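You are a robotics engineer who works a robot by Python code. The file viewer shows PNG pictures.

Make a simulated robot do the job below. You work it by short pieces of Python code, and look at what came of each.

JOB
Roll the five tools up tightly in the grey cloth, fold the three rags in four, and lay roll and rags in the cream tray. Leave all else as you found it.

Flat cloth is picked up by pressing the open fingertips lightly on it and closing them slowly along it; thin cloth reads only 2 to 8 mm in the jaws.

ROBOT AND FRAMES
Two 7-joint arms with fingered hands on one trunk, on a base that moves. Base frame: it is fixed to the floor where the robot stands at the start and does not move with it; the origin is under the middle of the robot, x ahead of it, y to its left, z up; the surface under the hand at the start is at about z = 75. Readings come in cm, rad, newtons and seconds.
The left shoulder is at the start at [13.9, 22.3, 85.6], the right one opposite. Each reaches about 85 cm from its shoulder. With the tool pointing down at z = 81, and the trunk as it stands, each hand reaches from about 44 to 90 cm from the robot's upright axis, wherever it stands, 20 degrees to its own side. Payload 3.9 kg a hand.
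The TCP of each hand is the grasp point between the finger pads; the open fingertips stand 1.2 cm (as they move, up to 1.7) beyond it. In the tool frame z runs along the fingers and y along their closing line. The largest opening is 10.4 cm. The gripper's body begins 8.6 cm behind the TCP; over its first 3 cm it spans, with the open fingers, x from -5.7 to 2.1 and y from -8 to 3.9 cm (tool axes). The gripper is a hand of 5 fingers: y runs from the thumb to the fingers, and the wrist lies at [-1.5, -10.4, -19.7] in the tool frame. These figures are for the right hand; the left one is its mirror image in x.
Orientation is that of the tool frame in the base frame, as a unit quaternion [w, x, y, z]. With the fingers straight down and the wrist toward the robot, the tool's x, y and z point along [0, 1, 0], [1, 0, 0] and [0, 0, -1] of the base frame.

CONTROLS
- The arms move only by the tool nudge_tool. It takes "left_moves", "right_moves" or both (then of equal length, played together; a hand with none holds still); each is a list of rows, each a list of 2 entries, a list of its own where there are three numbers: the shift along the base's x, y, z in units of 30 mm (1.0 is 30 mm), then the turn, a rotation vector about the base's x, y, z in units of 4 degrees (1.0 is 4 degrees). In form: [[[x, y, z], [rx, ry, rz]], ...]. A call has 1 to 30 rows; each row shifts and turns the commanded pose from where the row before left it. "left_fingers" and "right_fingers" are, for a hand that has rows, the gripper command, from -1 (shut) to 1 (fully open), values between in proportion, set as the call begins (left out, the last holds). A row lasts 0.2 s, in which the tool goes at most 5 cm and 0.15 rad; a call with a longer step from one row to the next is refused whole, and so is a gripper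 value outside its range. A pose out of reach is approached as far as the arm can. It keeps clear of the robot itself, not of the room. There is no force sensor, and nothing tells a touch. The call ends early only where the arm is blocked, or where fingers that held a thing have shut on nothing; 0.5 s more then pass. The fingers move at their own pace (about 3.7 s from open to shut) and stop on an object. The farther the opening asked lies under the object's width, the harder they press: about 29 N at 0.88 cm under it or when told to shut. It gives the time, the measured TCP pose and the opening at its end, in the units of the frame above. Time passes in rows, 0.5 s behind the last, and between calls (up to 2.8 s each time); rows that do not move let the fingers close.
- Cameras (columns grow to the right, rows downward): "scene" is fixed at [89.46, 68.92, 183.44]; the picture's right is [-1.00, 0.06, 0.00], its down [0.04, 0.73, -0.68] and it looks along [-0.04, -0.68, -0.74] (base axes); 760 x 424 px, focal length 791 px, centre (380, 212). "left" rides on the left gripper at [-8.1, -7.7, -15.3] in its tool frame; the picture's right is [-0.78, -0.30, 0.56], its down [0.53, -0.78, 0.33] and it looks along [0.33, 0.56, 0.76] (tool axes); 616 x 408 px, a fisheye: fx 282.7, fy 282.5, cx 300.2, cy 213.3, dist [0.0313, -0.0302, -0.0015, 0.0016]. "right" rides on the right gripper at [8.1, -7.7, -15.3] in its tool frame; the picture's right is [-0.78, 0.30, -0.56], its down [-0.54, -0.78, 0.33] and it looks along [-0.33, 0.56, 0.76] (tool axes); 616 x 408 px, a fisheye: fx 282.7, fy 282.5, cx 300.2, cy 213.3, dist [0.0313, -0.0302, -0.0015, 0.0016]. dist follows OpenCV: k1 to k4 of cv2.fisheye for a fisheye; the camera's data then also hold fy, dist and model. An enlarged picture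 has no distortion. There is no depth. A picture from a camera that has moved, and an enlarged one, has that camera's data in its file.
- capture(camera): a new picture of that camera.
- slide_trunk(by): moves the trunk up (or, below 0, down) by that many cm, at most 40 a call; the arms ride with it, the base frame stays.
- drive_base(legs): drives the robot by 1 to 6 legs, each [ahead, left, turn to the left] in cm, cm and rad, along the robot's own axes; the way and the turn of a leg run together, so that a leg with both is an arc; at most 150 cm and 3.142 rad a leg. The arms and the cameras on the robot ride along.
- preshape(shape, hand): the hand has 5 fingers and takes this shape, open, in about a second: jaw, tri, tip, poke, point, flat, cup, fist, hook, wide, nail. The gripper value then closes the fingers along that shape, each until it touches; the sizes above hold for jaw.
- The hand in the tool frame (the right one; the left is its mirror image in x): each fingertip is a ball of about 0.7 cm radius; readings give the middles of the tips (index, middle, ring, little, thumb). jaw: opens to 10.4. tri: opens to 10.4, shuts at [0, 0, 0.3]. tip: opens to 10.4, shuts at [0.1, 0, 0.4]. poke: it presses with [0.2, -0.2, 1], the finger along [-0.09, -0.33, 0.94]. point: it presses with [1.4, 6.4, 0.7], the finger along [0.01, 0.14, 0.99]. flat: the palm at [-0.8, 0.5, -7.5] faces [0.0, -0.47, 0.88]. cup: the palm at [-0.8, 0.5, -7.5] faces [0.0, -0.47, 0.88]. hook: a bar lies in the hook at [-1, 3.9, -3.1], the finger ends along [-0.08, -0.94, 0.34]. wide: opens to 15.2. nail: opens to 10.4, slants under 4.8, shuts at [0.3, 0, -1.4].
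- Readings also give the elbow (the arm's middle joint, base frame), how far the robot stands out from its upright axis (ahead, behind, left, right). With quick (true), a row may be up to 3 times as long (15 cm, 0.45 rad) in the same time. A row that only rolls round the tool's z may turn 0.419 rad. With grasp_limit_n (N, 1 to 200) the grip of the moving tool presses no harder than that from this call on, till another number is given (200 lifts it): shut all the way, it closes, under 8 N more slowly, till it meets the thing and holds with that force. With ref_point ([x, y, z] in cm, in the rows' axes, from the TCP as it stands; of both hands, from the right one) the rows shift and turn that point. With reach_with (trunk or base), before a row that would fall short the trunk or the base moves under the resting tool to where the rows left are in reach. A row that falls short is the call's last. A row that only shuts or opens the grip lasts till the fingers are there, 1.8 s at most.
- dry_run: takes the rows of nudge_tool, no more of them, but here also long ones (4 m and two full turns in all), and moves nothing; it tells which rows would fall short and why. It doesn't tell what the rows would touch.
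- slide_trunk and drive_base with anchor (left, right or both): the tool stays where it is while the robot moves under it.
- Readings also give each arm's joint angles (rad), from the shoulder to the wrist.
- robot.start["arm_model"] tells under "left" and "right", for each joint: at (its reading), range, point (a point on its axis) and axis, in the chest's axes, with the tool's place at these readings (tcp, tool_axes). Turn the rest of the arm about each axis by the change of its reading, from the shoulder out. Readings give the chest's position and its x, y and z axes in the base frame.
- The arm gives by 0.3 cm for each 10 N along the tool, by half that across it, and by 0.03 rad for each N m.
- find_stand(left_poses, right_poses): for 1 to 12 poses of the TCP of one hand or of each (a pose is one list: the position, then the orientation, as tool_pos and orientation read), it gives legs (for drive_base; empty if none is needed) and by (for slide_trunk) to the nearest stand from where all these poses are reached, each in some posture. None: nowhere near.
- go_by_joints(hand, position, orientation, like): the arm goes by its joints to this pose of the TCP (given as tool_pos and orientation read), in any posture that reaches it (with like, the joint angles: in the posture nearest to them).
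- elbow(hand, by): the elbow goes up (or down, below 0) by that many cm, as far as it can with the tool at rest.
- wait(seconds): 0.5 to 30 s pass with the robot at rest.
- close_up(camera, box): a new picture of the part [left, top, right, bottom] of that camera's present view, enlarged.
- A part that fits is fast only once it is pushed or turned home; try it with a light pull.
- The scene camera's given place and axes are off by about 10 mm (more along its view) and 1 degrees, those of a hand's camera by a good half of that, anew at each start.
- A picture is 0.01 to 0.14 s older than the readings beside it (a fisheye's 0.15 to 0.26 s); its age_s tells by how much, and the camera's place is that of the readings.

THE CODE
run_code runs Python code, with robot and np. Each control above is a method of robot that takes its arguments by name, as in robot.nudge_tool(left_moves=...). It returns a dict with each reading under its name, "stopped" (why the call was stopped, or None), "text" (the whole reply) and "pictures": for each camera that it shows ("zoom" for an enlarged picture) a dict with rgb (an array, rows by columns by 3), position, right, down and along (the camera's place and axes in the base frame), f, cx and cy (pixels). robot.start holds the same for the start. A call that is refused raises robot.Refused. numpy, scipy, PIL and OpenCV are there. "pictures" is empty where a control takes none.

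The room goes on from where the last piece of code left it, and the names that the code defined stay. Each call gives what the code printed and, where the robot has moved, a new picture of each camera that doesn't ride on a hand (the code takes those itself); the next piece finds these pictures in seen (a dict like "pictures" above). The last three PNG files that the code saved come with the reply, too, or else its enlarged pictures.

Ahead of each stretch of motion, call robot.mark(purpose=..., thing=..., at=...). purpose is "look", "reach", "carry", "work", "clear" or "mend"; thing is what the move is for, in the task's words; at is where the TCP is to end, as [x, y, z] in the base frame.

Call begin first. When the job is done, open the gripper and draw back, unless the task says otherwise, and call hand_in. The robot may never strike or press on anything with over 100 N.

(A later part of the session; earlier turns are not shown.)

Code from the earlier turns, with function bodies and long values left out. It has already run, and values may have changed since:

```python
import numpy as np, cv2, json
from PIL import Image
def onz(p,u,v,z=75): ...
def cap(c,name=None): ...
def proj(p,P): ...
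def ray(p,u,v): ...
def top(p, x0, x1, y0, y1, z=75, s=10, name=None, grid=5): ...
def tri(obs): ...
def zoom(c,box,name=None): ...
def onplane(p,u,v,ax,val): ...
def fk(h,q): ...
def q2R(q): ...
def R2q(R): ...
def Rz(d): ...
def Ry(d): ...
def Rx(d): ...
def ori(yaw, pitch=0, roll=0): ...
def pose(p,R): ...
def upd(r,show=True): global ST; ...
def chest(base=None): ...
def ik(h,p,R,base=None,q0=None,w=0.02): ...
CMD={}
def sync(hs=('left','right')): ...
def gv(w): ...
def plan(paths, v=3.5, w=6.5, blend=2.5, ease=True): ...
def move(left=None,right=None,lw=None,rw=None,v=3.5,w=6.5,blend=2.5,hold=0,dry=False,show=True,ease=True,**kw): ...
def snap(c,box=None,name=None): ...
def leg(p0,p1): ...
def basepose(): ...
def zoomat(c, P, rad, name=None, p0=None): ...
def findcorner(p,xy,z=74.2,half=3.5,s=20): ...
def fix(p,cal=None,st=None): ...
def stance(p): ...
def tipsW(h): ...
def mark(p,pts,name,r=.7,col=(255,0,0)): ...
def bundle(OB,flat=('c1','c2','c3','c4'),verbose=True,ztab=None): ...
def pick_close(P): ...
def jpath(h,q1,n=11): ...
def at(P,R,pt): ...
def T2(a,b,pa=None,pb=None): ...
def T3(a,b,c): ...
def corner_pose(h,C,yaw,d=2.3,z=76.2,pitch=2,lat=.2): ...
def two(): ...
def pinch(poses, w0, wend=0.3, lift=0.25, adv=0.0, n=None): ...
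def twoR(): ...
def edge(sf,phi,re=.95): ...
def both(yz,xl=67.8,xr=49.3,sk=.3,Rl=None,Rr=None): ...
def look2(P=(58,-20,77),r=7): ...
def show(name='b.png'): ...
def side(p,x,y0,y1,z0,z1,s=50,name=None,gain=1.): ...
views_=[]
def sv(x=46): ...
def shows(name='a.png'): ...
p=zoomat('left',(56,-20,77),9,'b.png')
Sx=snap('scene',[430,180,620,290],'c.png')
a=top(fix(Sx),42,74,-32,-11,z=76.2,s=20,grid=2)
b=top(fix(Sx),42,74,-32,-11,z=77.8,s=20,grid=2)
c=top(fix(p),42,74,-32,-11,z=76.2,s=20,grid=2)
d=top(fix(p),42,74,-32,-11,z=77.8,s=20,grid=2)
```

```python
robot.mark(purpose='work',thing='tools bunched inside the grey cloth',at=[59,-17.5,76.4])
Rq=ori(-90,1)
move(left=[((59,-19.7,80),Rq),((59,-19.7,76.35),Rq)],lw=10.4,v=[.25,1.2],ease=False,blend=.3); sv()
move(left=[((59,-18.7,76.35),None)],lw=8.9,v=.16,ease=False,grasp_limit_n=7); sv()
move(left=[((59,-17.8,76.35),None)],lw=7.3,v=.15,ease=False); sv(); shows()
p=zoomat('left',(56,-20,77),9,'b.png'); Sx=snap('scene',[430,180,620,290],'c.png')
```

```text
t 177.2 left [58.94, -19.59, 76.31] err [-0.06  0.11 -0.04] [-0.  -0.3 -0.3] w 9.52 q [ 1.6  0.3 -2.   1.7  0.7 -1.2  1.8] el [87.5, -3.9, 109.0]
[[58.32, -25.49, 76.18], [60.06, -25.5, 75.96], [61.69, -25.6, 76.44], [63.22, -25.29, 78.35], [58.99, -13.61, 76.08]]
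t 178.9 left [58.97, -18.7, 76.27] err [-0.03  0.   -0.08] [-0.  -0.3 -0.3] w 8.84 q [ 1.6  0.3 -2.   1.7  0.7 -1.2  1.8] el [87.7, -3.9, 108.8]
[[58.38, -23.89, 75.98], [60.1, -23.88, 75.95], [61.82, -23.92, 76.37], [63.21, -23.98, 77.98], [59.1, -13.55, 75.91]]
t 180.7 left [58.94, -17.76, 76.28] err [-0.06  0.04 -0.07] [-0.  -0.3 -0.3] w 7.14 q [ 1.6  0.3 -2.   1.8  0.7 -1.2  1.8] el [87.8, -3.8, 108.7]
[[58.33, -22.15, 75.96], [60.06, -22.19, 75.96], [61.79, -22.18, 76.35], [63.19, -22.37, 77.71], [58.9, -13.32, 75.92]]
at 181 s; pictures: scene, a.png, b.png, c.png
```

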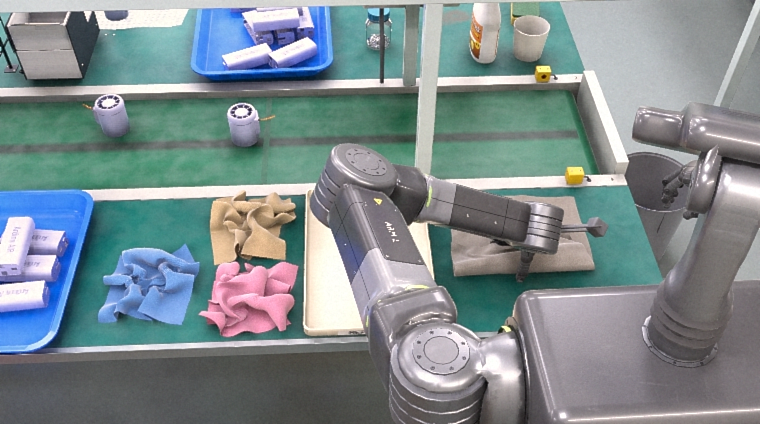

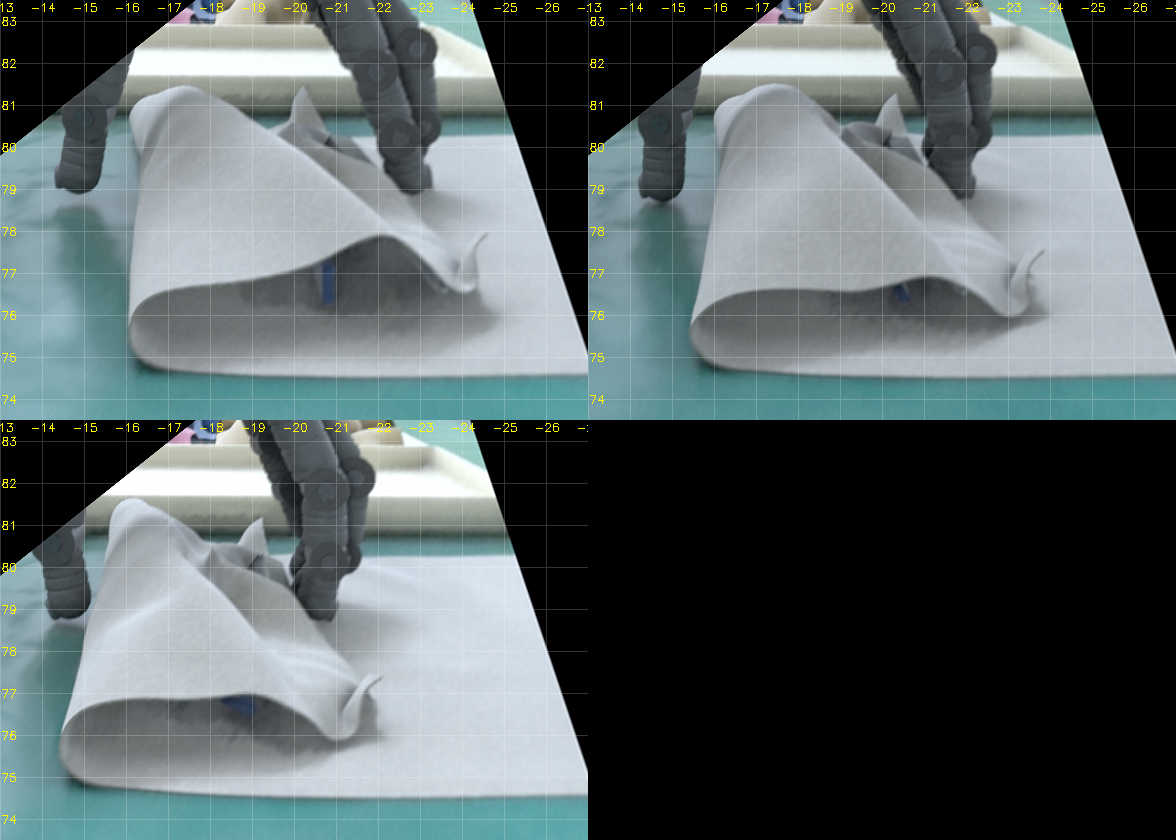

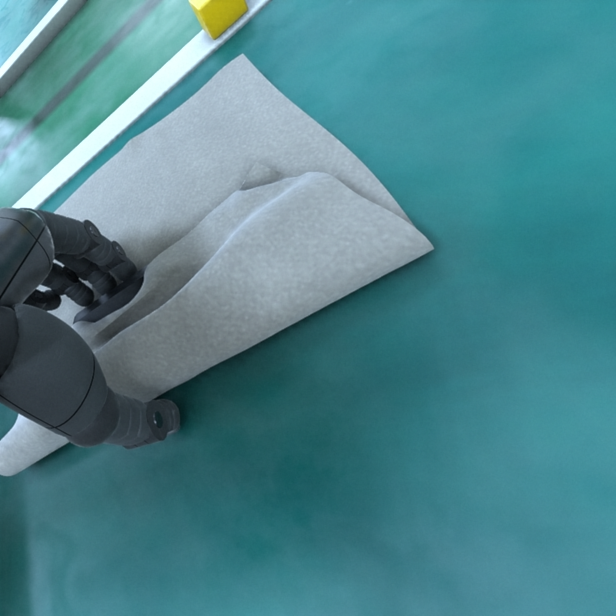

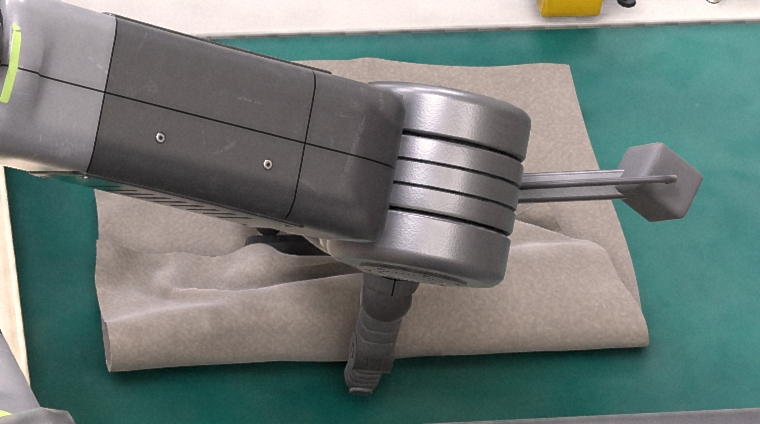

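```python
def thumb_fixed(T,w_,pitch,yaw=-90,h='left'):
    R=ori(yaw,pitch); return (np.array(T,float)-R@np.array([0,-(w_/2+.72),.3]),R)
TH=(58.95,-14.05,76.0)
move(left=[thumb_fixed(TH,6.6,1)],lw=6.0,v=.15,ease=False,hold=2); sv()
move(left=[thumb_fixed(TH,6.2,7.5)],lw=5.6,v=.12,w=1.3,ease=False,hold=2); sv(); shows()
p=zoomat('left',(58,-18,77),6,'b.png'); Sx=snap('scene',[430,200,620,305],'c.png')
```

```text
t 181.8 left [58.93, -17.96, 76.3] err [-0.02  0.1  -0.07] [ 0.1 -0.3 -0.3] w 6.35 q [ 1.6  0.3 -2.   1.7  0.7 -1.2  1.8] el [87.8, -3.8, 108.7]
[[58.27, -21.83, 75.99], [59.98, -21.93, 75.95], [61.76, -21.84, 76.39], [63.18, -21.67, 77.47], [58.89, -14.11, 75.97]]
t 183.6 left [58.9, -17.75, 76.89] err [-0.05  0.05  0.09] [-0.1 -0.1 -0.1] w 6.16 q [ 1.6  0.3 -2.   1.8  0.5 -1.3  1.9] el [87.7, -3.9, 108.6]
[[58.25, -21.63, 77.03], [59.96, -21.73, 77.0], [61.74, -21.58, 77.41], [63.12, -21.17, 78.53], [58.92, -14.08, 76.06]]
at 184 s; pictures: scene, a.png, b.png, c.png
```

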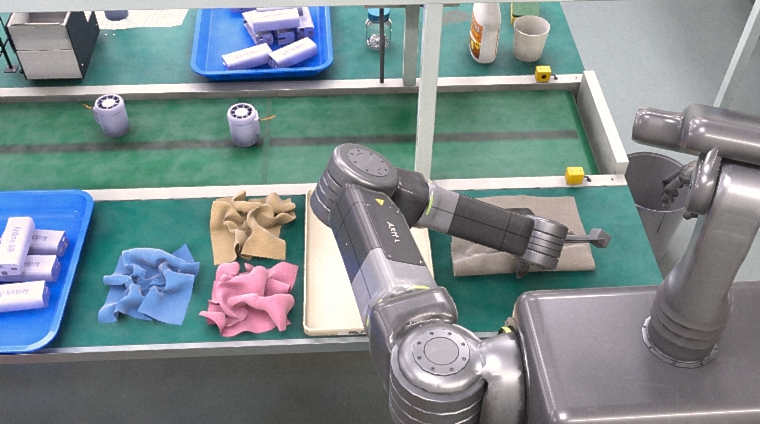

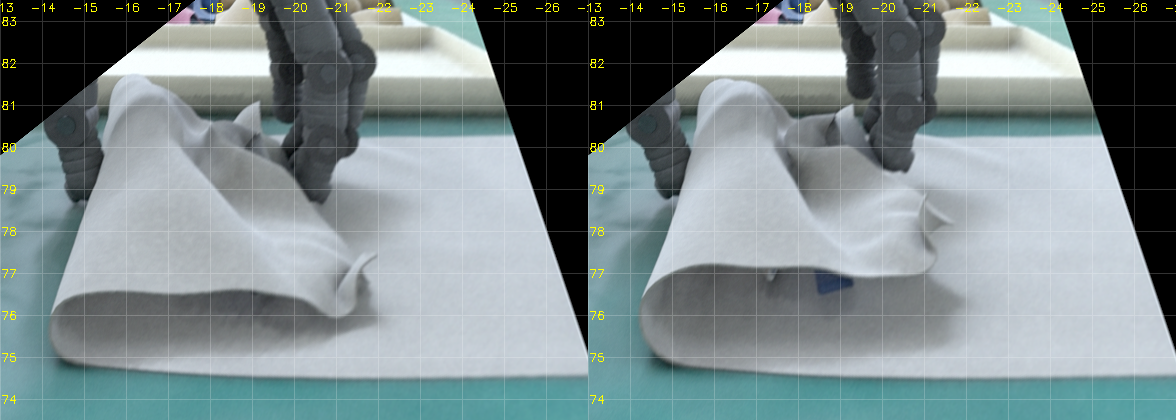

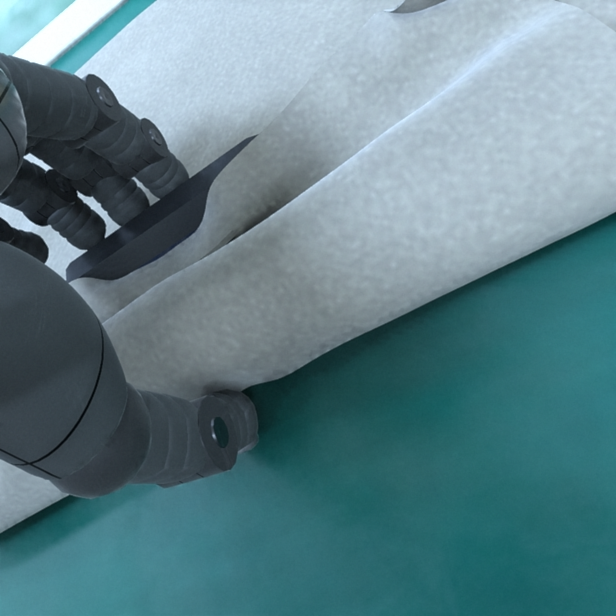

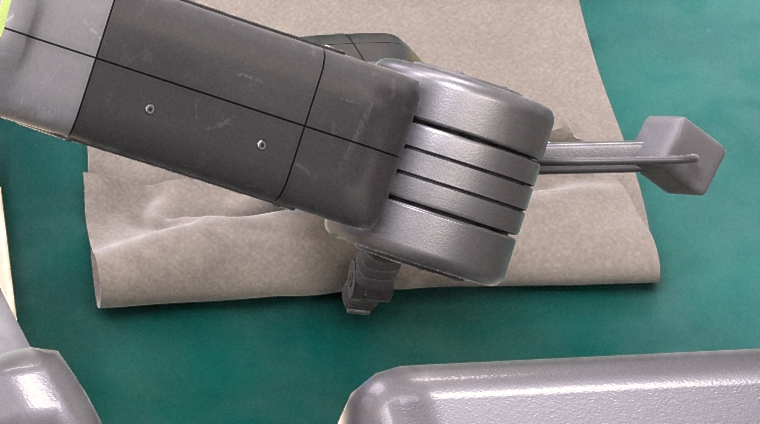

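```python
move(left=[thumb_fixed(TH,5.4,14)],lw=5.0,v=.12,w=1.3,ease=False,hold=2); sv()
p=zoomat('left',(58,-18,77),6,'c.png')
move(left=[thumb_fixed(TH,4.6,16)],lw=4.4,v=.12,w=1.3,ease=False,hold=2); sv(); shows()
p=zoomat('left',(58,-18,77),6,'b.png')
```

```text
t 185.3 left [58.93, -17.26, 77.06] err [-0.02  0.04 -0.06] [ 0.1 -0.1 -0.1] w 5.06 q [ 1.5  0.3 -2.1  1.9  0.4 -1.4  2. ] el [87.5, -3.8, 107.7]
[[58.31, -20.45, 77.44], [60.01, -20.47, 77.41], [61.73, -20.47, 77.88], [63.27, -20.24, 79.09], [58.92, -13.99, 75.97]]
t 186.6 left [58.92, -16.79, 77.14] err [-0.03  0.08  0.02] [-0.1 -0.1 -0.2] w 3.43 q [ 1.5  0.3 -2.1  1.9  0.3 -1.4  2. ] el [87.3, -3.8, 107.3]
[[58.34, -19.08, 77.42], [60.02, -19.27, 77.54], [61.76, -18.81, 77.69], [63.29, -18.56, 78.86], [58.95, -14.69, 76.18]]
at 187 s; pictures: scene, c.png, a.png, b.png
```

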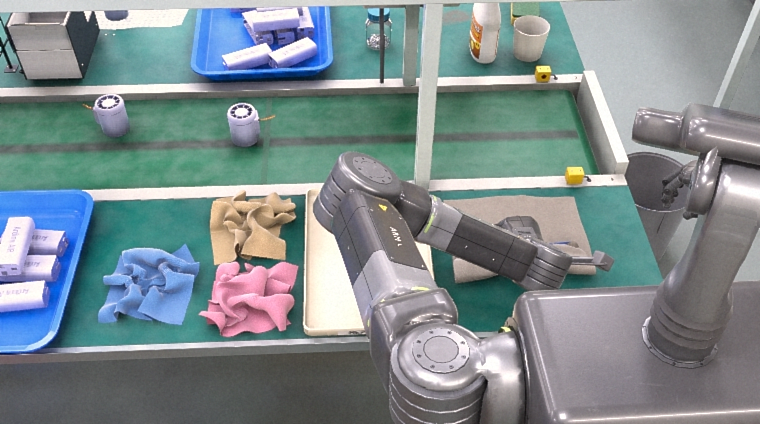

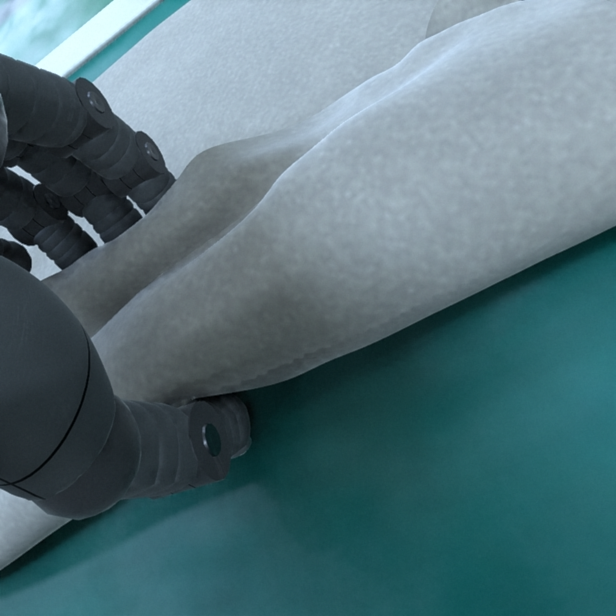

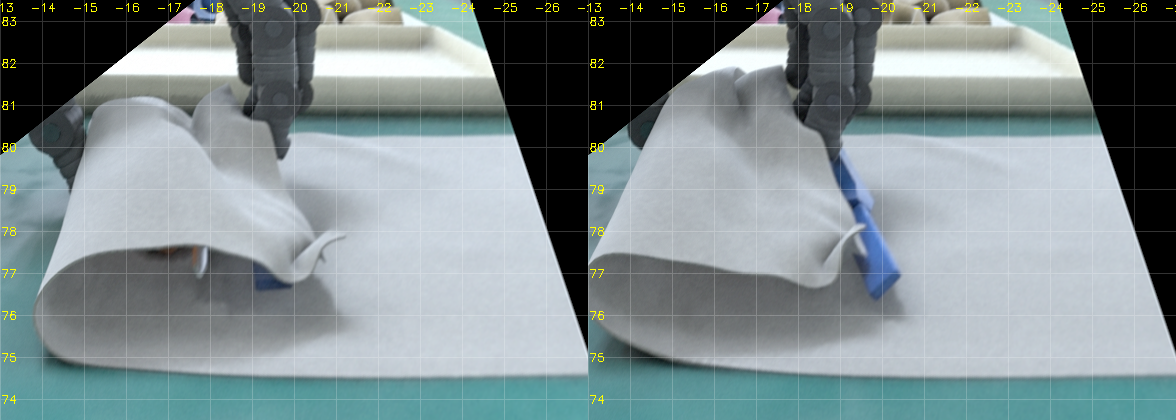

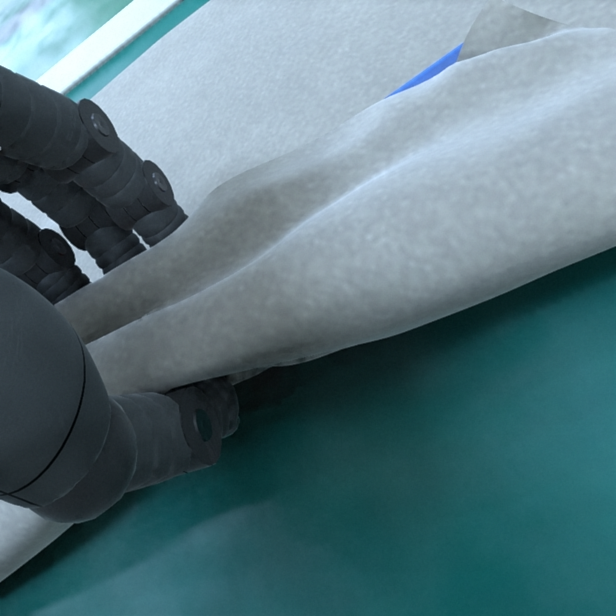

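```python
def grip_at(T,F,x=58.95,yaw=-90):
    # thumb and finger ball centres (y,z) -> TCP pose and opening
    T=np.array(T,float);F=np.array(F,float); d=F-T; pitch=np.degrees(np.arctan2(d[1],-d[0]))+1
    R=ori(yaw,pitch); m=(T+F)/2
    return (np.array([x,m[0],m[1]])-R@np.array([0,0,.35]),R), float(np.linalg.norm(d)-1.42)
g1,w1=grip_at((-14.5,76.3),(-21.6,77.0)); g2,w2=grip_at((-14.7,76.9),(-21.7,76.0)); print(w1,w2)
move(left=[g1,g2],lw=5.7,v=.25,w=3.5,ease=False,blend=.1,hold=1,grasp_limit_n=3); sv()
g3,w3=grip_at((-15.1,77.05),(-20.95,76.0)); print(w3)
move(left=[g3],lw=4.9,v=.1,w=1,ease=False,hold=3); sv(); shows()
p=zoomat('left',(57,-18,77),8,'b.png'); Sx=snap('scene',[430,200,620,305],'c.png')
```

```text
5.714423592694789 5.637619995437556
t 189.3 left [58.98, -18.27, 76.69] err [ 0.03 -0.03 -0.11] [-0.1 -0.3 -0.1] w 5.62 q [ 1.6  0.3 -2.   1.7  0.9 -1.2  1.7] el [87.7, -3.9, 109.6]
[[58.42, -21.85, 75.99], [60.07, -21.8, 75.98], [61.8, -21.87, 76.21], [63.33, -22.17, 77.53], [58.96, -14.57, 76.77]]
4.523483826847684
t 190.7 left [58.93, -18.09, 76.83] err [-0.02 -0.01 -0.04] [-0.  -0.2 -0.1] w 4.9 q [ 1.6  0.3 -2.   1.6  0.9 -1.2  1.6] el [87.7, -4.0, 109.7]
[[58.28, -21.18, 75.92], [60.02, -21.17, 75.88], [61.68, -21.3, 76.19], [63.18, -21.63, 77.52], [58.9, -14.8, 77.05]]
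at 191 s; pictures: scene, a.png, b.png, c.png
```

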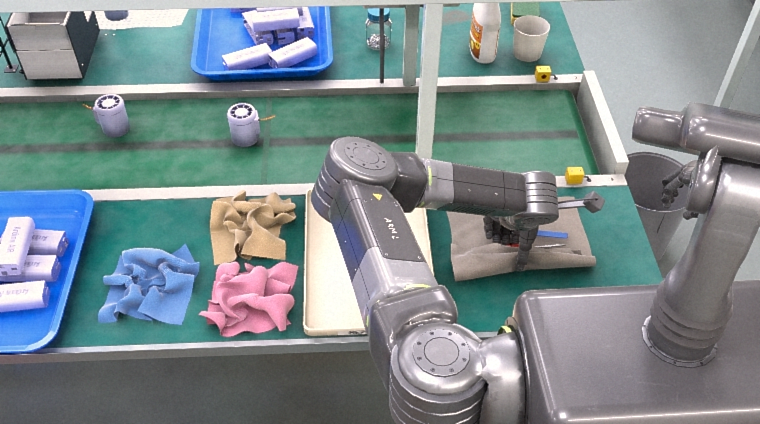

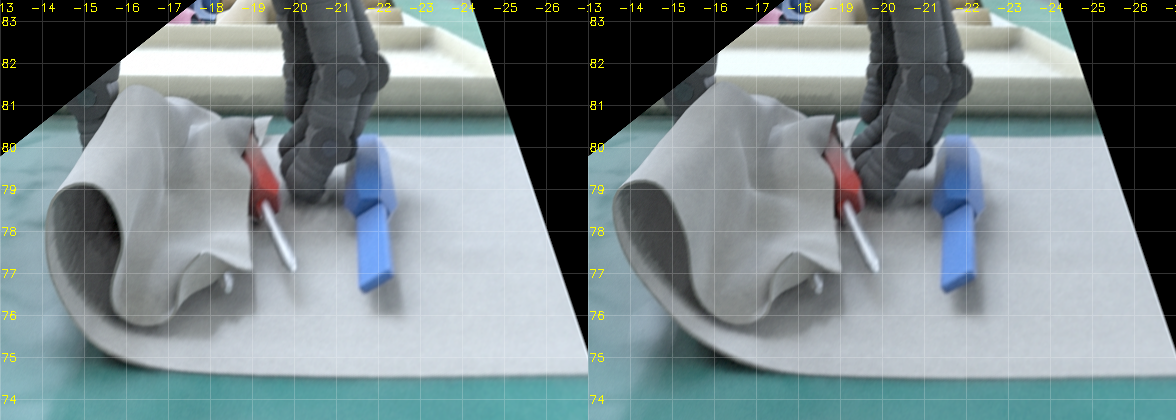

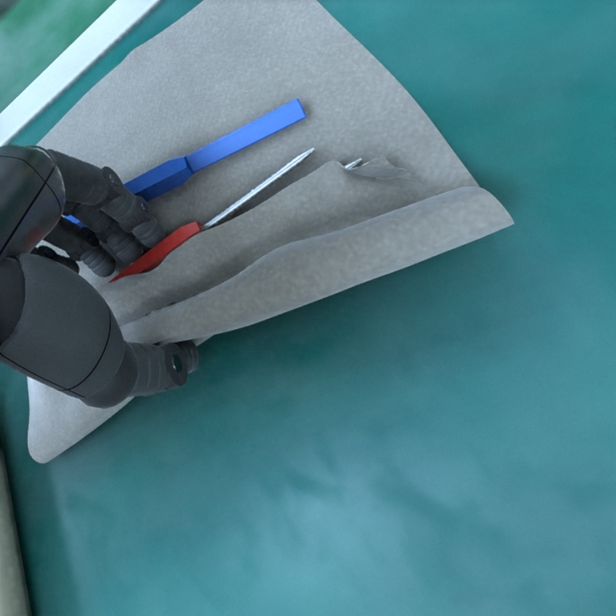

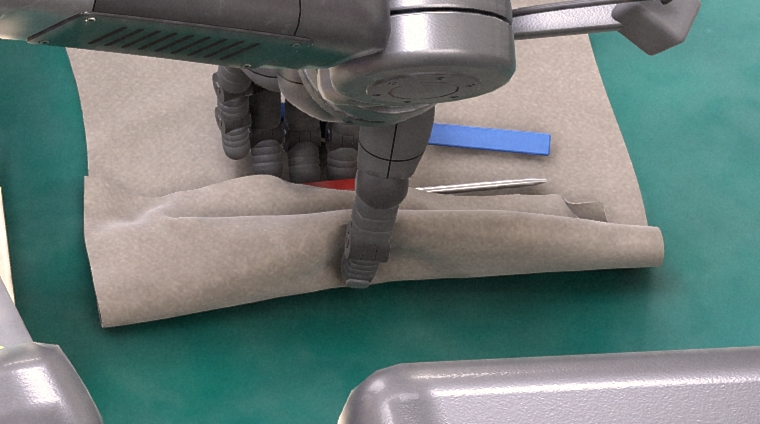

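```python
print(fix(p)['position'])
a=top(fix(p),44,72,-28,-10,z=77.4,s=28,grid=1); b=top(fix(Sx),44,72,-28,-10,z=77.4,s=28,grid=1)
Image.fromarray(np.vstack([a,b])).save('a.png')
R4=zoomat('right',(52,-17,78),4.5,'b.png'); side(R4,52,-25,-11,73.5,83.5,s=55,gain=1.6,name='c.png');
```

```text
[ 50.17431352 -12.61430906  93.22476825]
at 191 s; pictures: a.png, b.png, c.png
```

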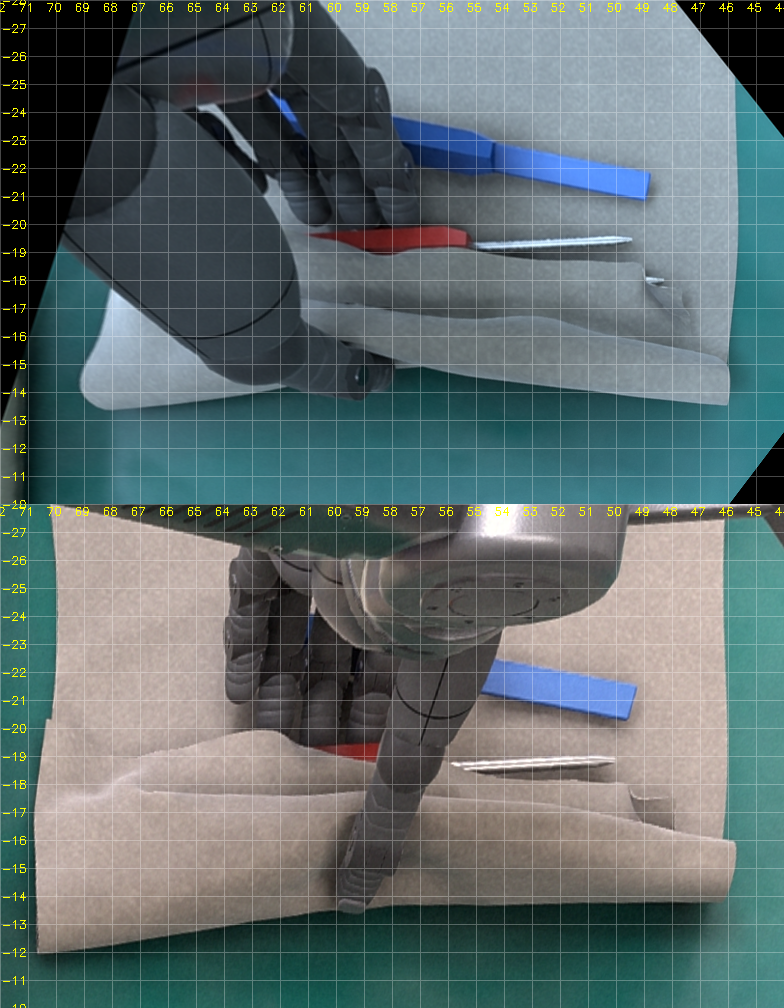

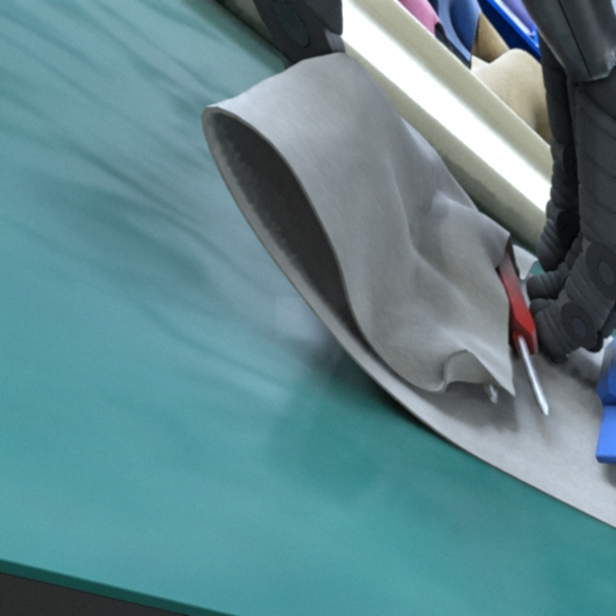

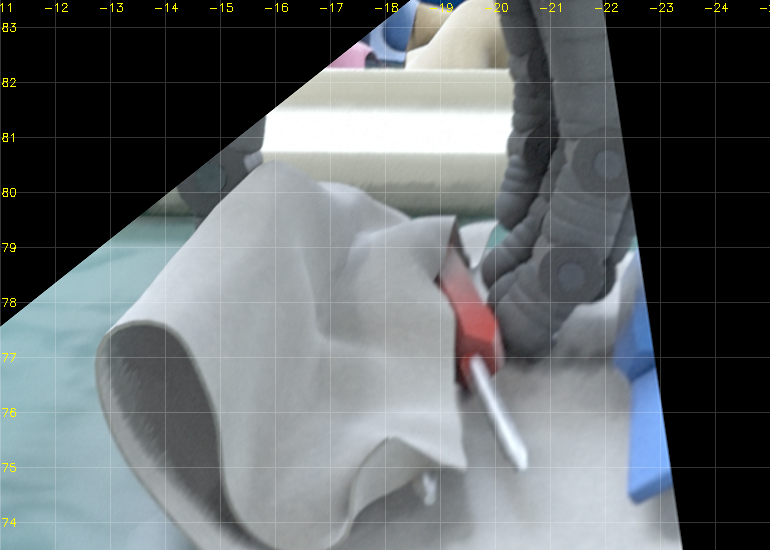

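```python
g4,w4=grip_at((-15.55,77.3),(-21.15,76.0)); print(w4)
move(left=[g4],lw=4.3,v=.08,w=1,ease=False,hold=3); sv(); shows()
p=zoomat('left',(57,-18,77),8); Sx=snap('scene',[430,200,620,305])
a=top(fix(p),44,72,-28,-10,z=77.4,s=28,grid=1); b=top(fix(Sx),44,72,-28,-10,z=77.4,s=28,grid=1)
Image.fromarray(np.vstack([a,b])).save('b.png')
```

```text
4.328912940721922
t 192.8 left [58.91, -18.37, 76.91] err [-0.04  0.05 -0.08] [-0.  -0.1 -0.2] w 4.35 q [ 1.6  0.3 -1.9  1.6  1.  -1.1  1.5] el [87.5, -4.0, 109.7]
[[58.24, -20.96, 75.9], [59.97, -21.08, 75.86], [61.71, -21.16, 76.28], [63.24, -21.59, 77.46], [58.96, -15.44, 77.28]]
at 193 s; pictures: scene, a.png, b.png
```

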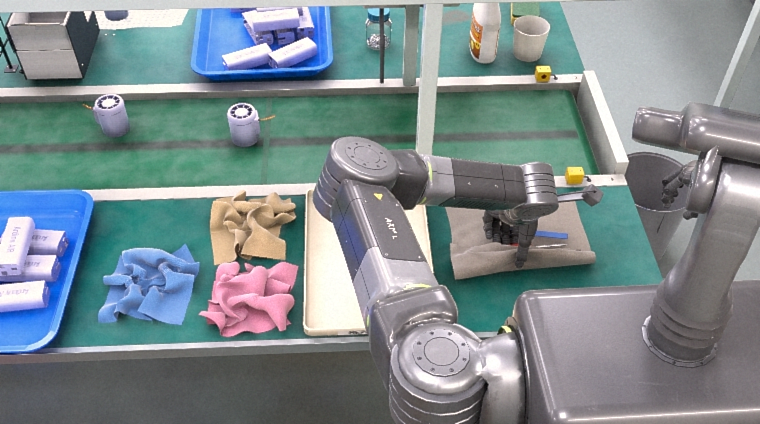

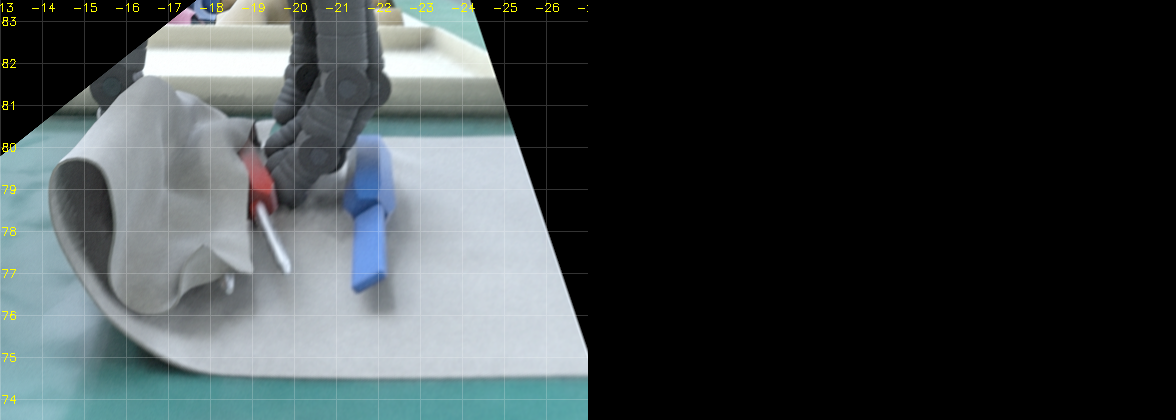

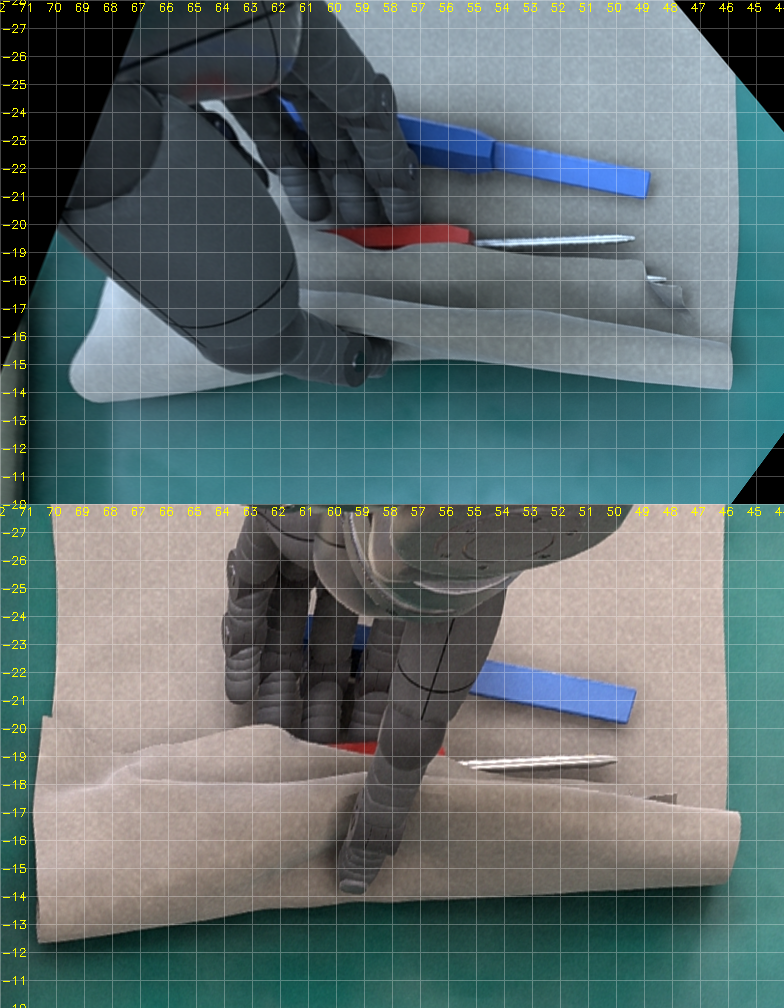

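```python
robot.mark(purpose='clear',thing='tools bunched inside the grey cloth',at=[66,-22,83])
c,Rq=CMD['left']
move(left=[(c+[0,.15,.3],None),(c+[0,.15,4.5],None),((67,-24,83),ori(-105,0))],lw=5.0,v=[.12,1,3],ease=False,blend=.3); sv(); shows()
p=zoomat('left',(57,-18,77),11,'c.png'); Sx=snap('scene',[430,200,620,305])
a=top(fix(p),44,72,-28,-10,z=77,s=28,grid=1); b=top(fix(Sx),44,72,-28,-10,z=77,s=28,grid=1)
Image.fromarray(np.vstack([a,b])).save('b.png')
```

```text
t 195.8 left [67.0, -24.0, 82.96] err [ 0.    0.   -0.04] [-0.2 -0.1 -0.1] w 4.88 q [ 1.7  0.6 -2.   1.7  0.9 -0.9  1.2] el [96.4, -0.8, 113.3]
[[65.57, -26.96, 82.58], [67.28, -27.31, 82.59], [68.91, -27.78, 82.98], [70.27, -28.44, 84.16], [67.9, -20.73, 82.72]]
at 196 s; pictures: scene, a.png, c.png, b.png
```

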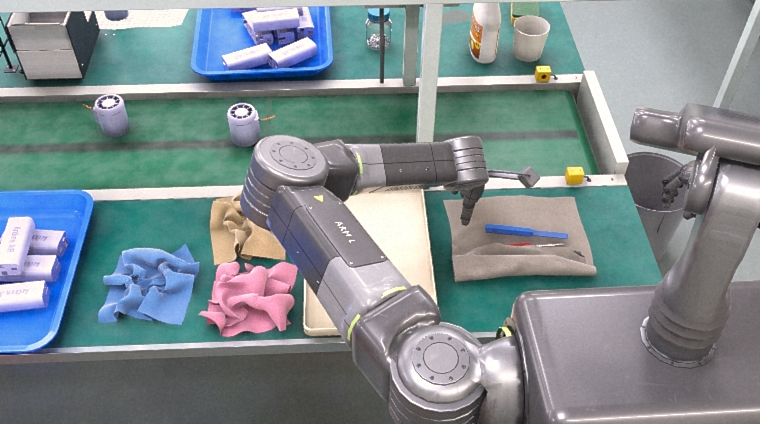

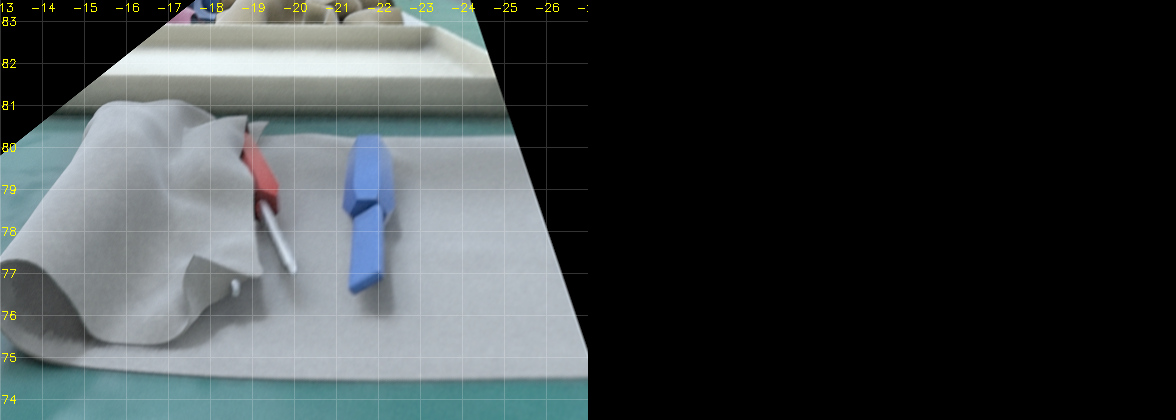

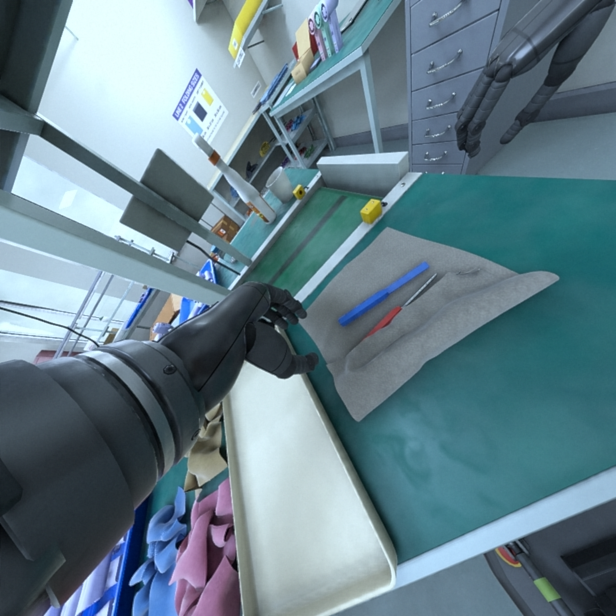

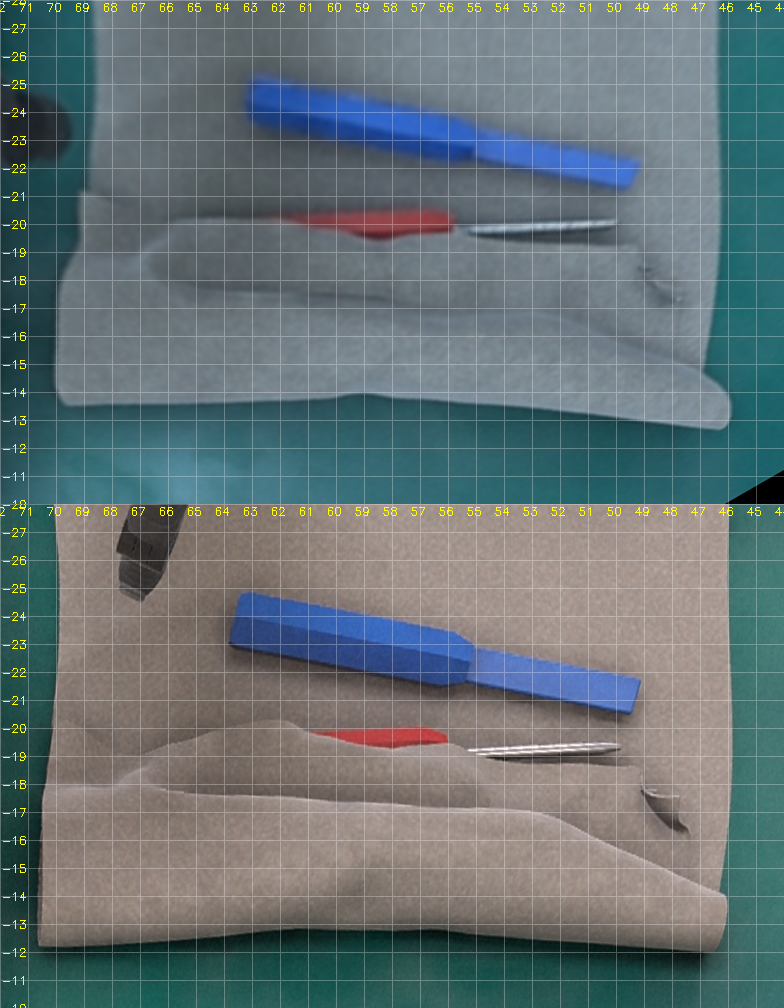

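```python
robot.mark(purpose='work',thing='tools bunched inside the grey cloth',at=[58.9,-16.6,76.35])
g0,w0=grip_at((-12.9,76.0),(-21.7,76.0)); print(w0)
move(left=[(g0[0]+[0,0,5],g0[1])],lw=7.4,hold=1)
move(left=[g0],v=1.2); sv()
g1,w1=grip_at((-13.25,76.0),(-19.9,76.0)); print(w1)
move(left=[g1],lw=5.3,v=.14,ease=False,hold=4,grasp_limit_n=3); sv(); shows()
p=zoomat('left',(57,-18,77),8,'c.png'); Sx=snap('scene',[430,200,620,305])
a=top(fix(p),44,72,-28,-10,z=77,s=28,grid=1); b=top(fix(Sx),44,72,-28,-10,z=77,s=28,grid=1)
Image.fromarray(np.vstack([a,b])).save('b.png')
```

```text
7.379999999999999
t 197.3 left [58.94, -17.28, 81.24] err [-0.01  0.01 -0.11] [ 0.1 -0.2 -0.2] w 7.29 q [ 1.6  0.3 -1.9  1.8  0.8 -1.3  1.8] el [89.0, -3.7, 111.0]
t 198.9 left [58.94, -17.24, 76.3] err [-0.01  0.05 -0.05] [ 0.1 -0.2 -0.3] w 7.29 q [ 1.5  0.3 -2.   1.8  0.7 -1.2  1.8] el [88.2, -3.7, 108.1]
[[58.34, -21.66, 75.96], [59.99, -21.71, 76.01], [61.69, -21.66, 76.35], [63.1, -21.88, 77.8], [58.97, -12.82, 75.94]]
5.229999999999999
t 201.0 left [58.88, -16.55, 76.24] err [-0.07  0.02 -0.11] [ 0.1 -0.3 -0.3] w 5.29 q [ 1.5  0.3 -2.   1.8  0.7 -1.3  1.8] el [88.3, -3.7, 107.9]
[[58.26, -19.92, 75.84], [59.99, -19.94, 75.9], [61.74, -19.94, 76.37], [63.06, -20.16, 77.52], [58.94, -13.0, 75.81]]
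at 201 s; pictures: scene, a.png, c.png, b.png
```

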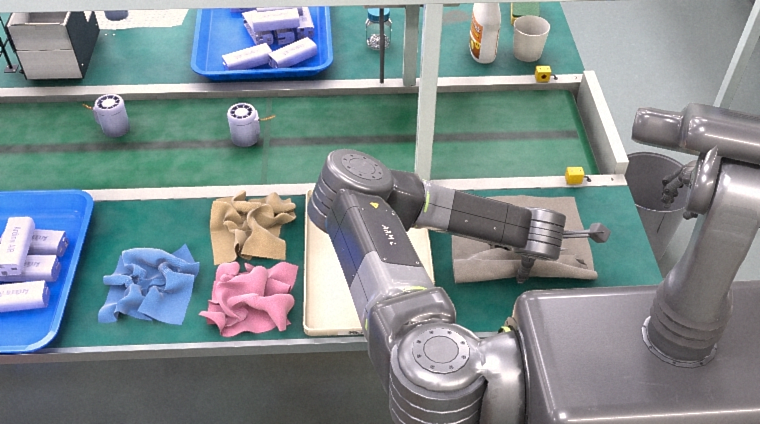

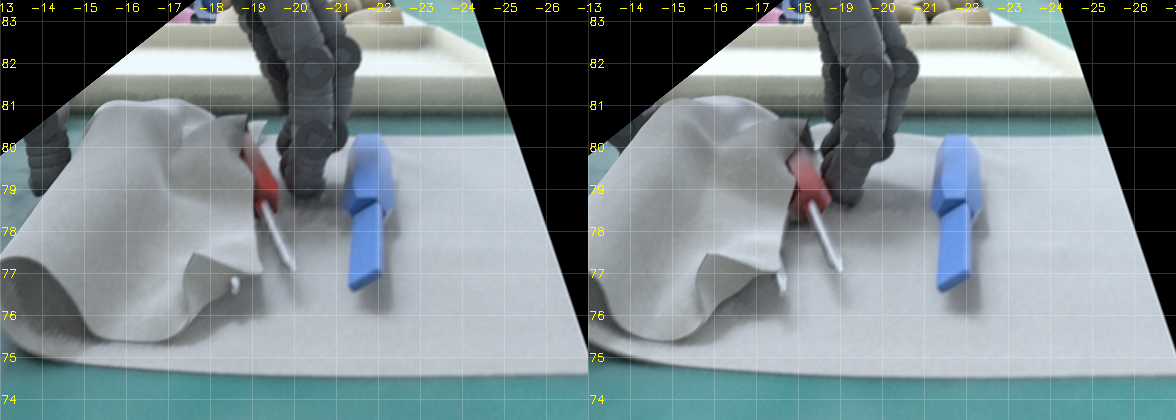

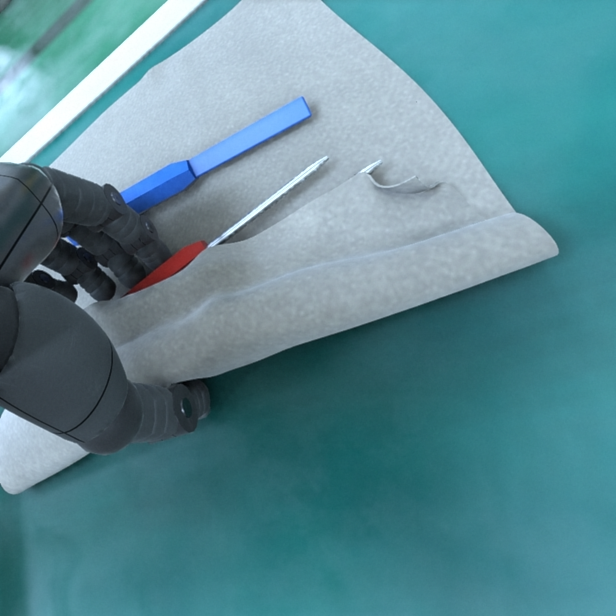

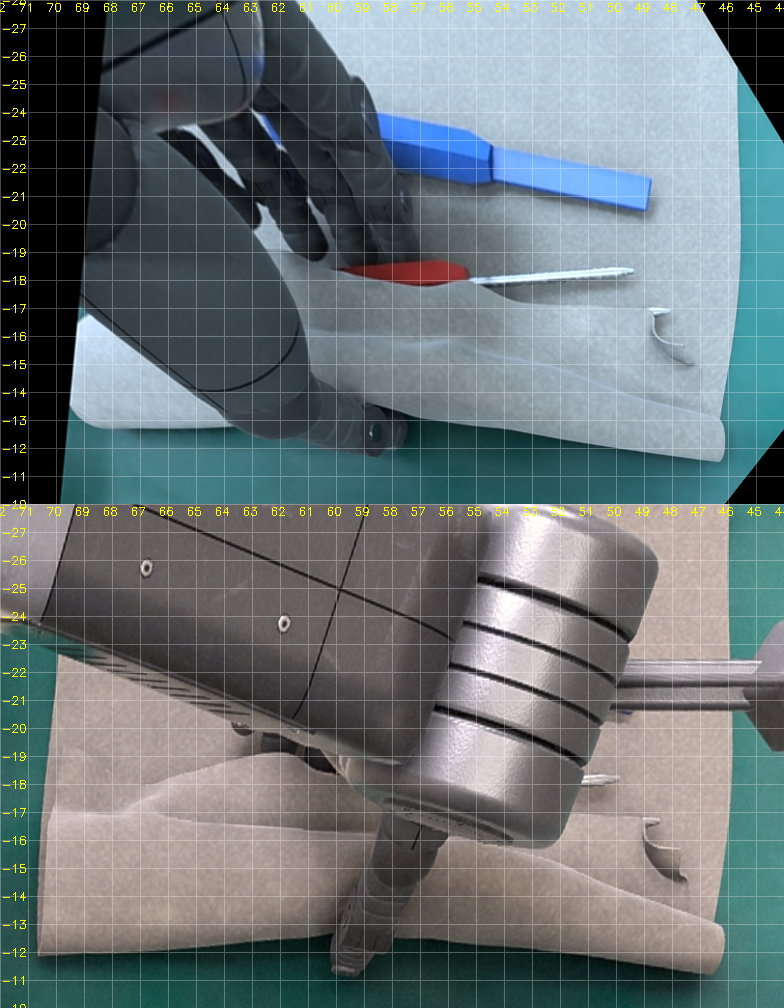

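```python
g0,w0=grip_at((-12.3,76.1),(-20.3,76.1)); g0b,_=grip_at((-12.0,76.1),(-20.2,76.1),x=56.6); print(w0)
move(left=[g0,g0b],lw=6.8,v=[.15,.8],ease=False,blend=.2)
g1,w1=grip_at((-13.3,76.0),(-19.85,76.0),x=56.6); print(w1)
move(left=[g1],lw=5.2,v=.1,ease=False,hold=4,grasp_limit_n=4); sv(); shows()
p=zoomat('left',(56,-17,77),8,'c.png'); Sx=snap('scene',[430,200,620,305])
a=top(fix(p),44,72,-28,-10,z=77,s=28,grid=1); b=top(fix(Sx),44,72,-28,-10,z=77,s=28,grid=1)
Image.fromarray(np.vstack([a,b])).save('b.png')
```

```text
6.58
t 202.4 left [56.57, -16.02, 76.33] err [-0.03  0.07 -0.12] [ 0.1 -0.3 -0.3] w 6.62 q [ 1.5  0.2 -2.   1.8  0.7 -1.3  1.8] el [86.3, -4.0, 107.4]
5.130000000000001
t 204.7 left [56.61, -16.5, 76.3] err [ 0.01  0.07 -0.05] [ 0.1 -0.3 -0.3] w 5.22 q [ 1.5  0.2 -1.9  1.8  0.7 -1.3  1.8] el [86.3, -4.0, 107.4]
[[55.91, -19.75, 75.97], [57.69, -19.91, 75.97], [59.42, -19.9, 76.34], [60.86, -19.93, 77.52], [56.64, -12.99, 75.95]]
at 205 s; pictures: scene, a.png, c.png, b.png
```

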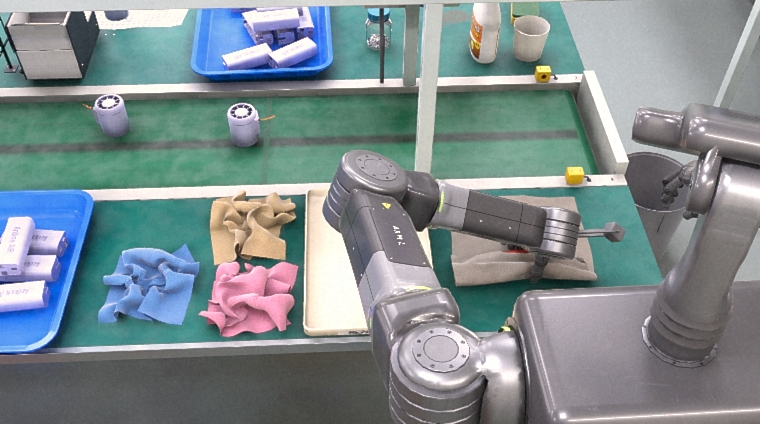

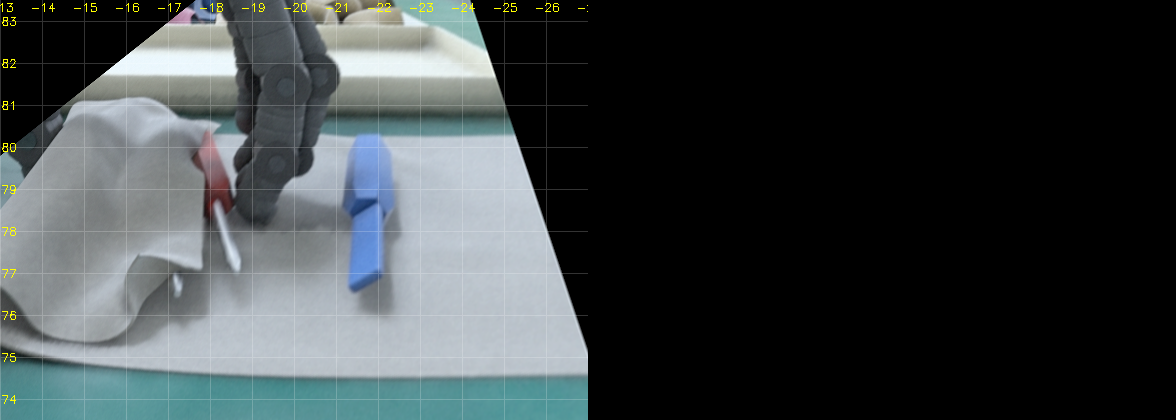

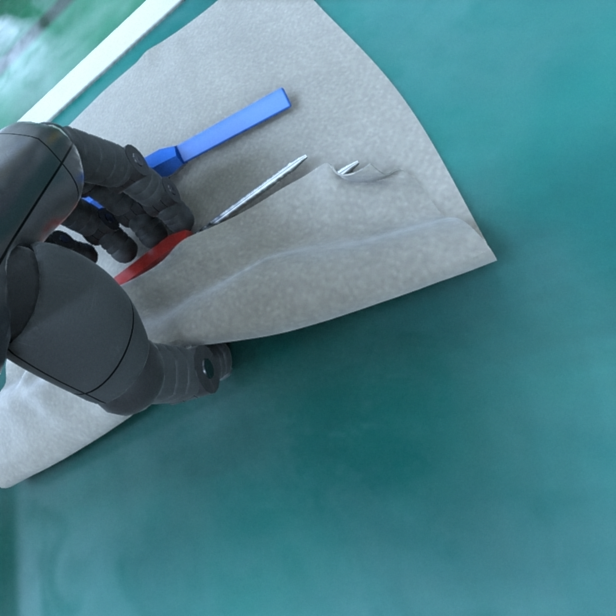

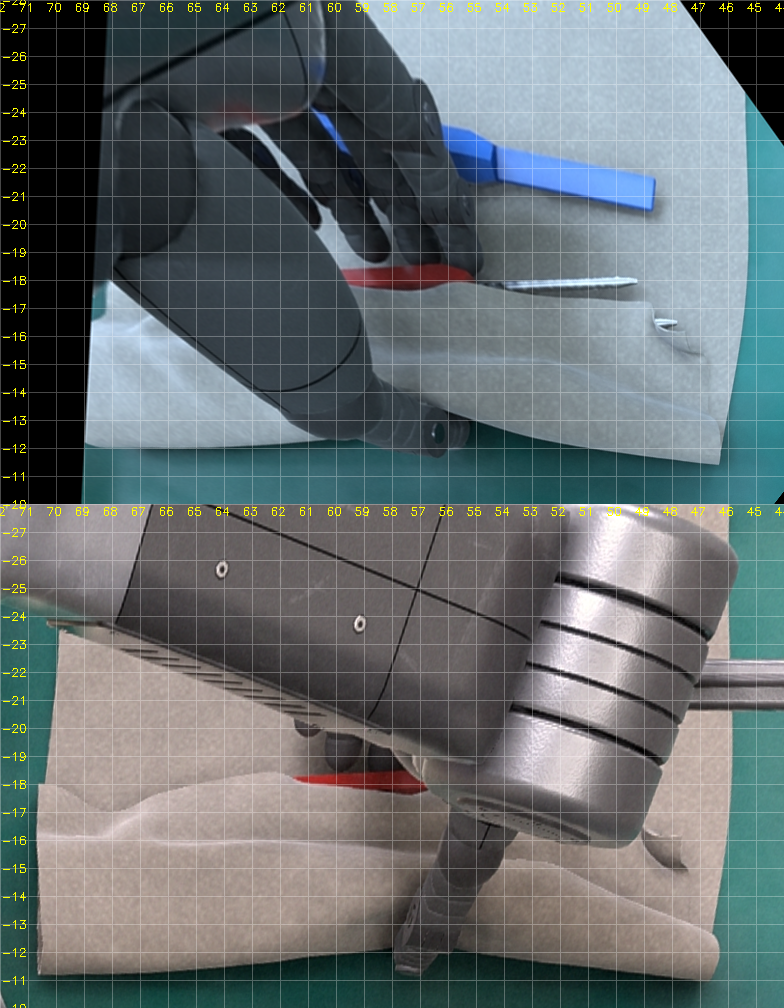

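```python
robot.mark(purpose='mend',thing='blue tool that slipped out of the bundle',at=[57.8,-23.3,76.4])
c,Rq=CMD['left']
move(left=[(c+[0,0,.3],None),(c+[0,0,4.5],None)],lw=5.9,v=[.15,1.2],ease=False,blend=.3)
move(left=[((57.8,-23.3,80.2),ori(-99,0))],lw=3.0,hold=2); sv(); shows()
p=zoomat('left',(56,-19,77),8,'c.png'); Sx=snap('scene',[430,200,620,305])
a=top(fix(p),44,72,-28,-10,z=75.65,s=28,grid=1); b=top(fix(Sx),44,72,-28,-10,z=77,s=28,grid=1)
Image.fromarray(np.vstack([a,b])).save('b.png')
```

```text
t 206.3 left [56.56, -16.51, 80.79] err [-0.04  0.06 -0.06] [ 0.1 -0.2 -0.3] w 5.76 q [ 1.6  0.3 -1.9  1.8  0.8 -1.3  1.8] el [86.9, -4.1, 110.1]
t 207.6 left [57.83, -23.28, 80.16] err [ 0.03  0.02 -0.04] [-0.1  0.  -0.1] w 3.08 q [ 1.6  0.3 -1.9  1.6  0.8 -1.   1.5] el [88.1, -4.0, 110.5]
[[56.95, -25.3, 79.71], [58.52, -25.75, 79.7], [60.21, -25.99, 80.23], [61.76, -26.4, 81.36], [58.21, -21.07, 79.83]]
at 208 s; pictures: scene, a.png, c.png, b.png
```

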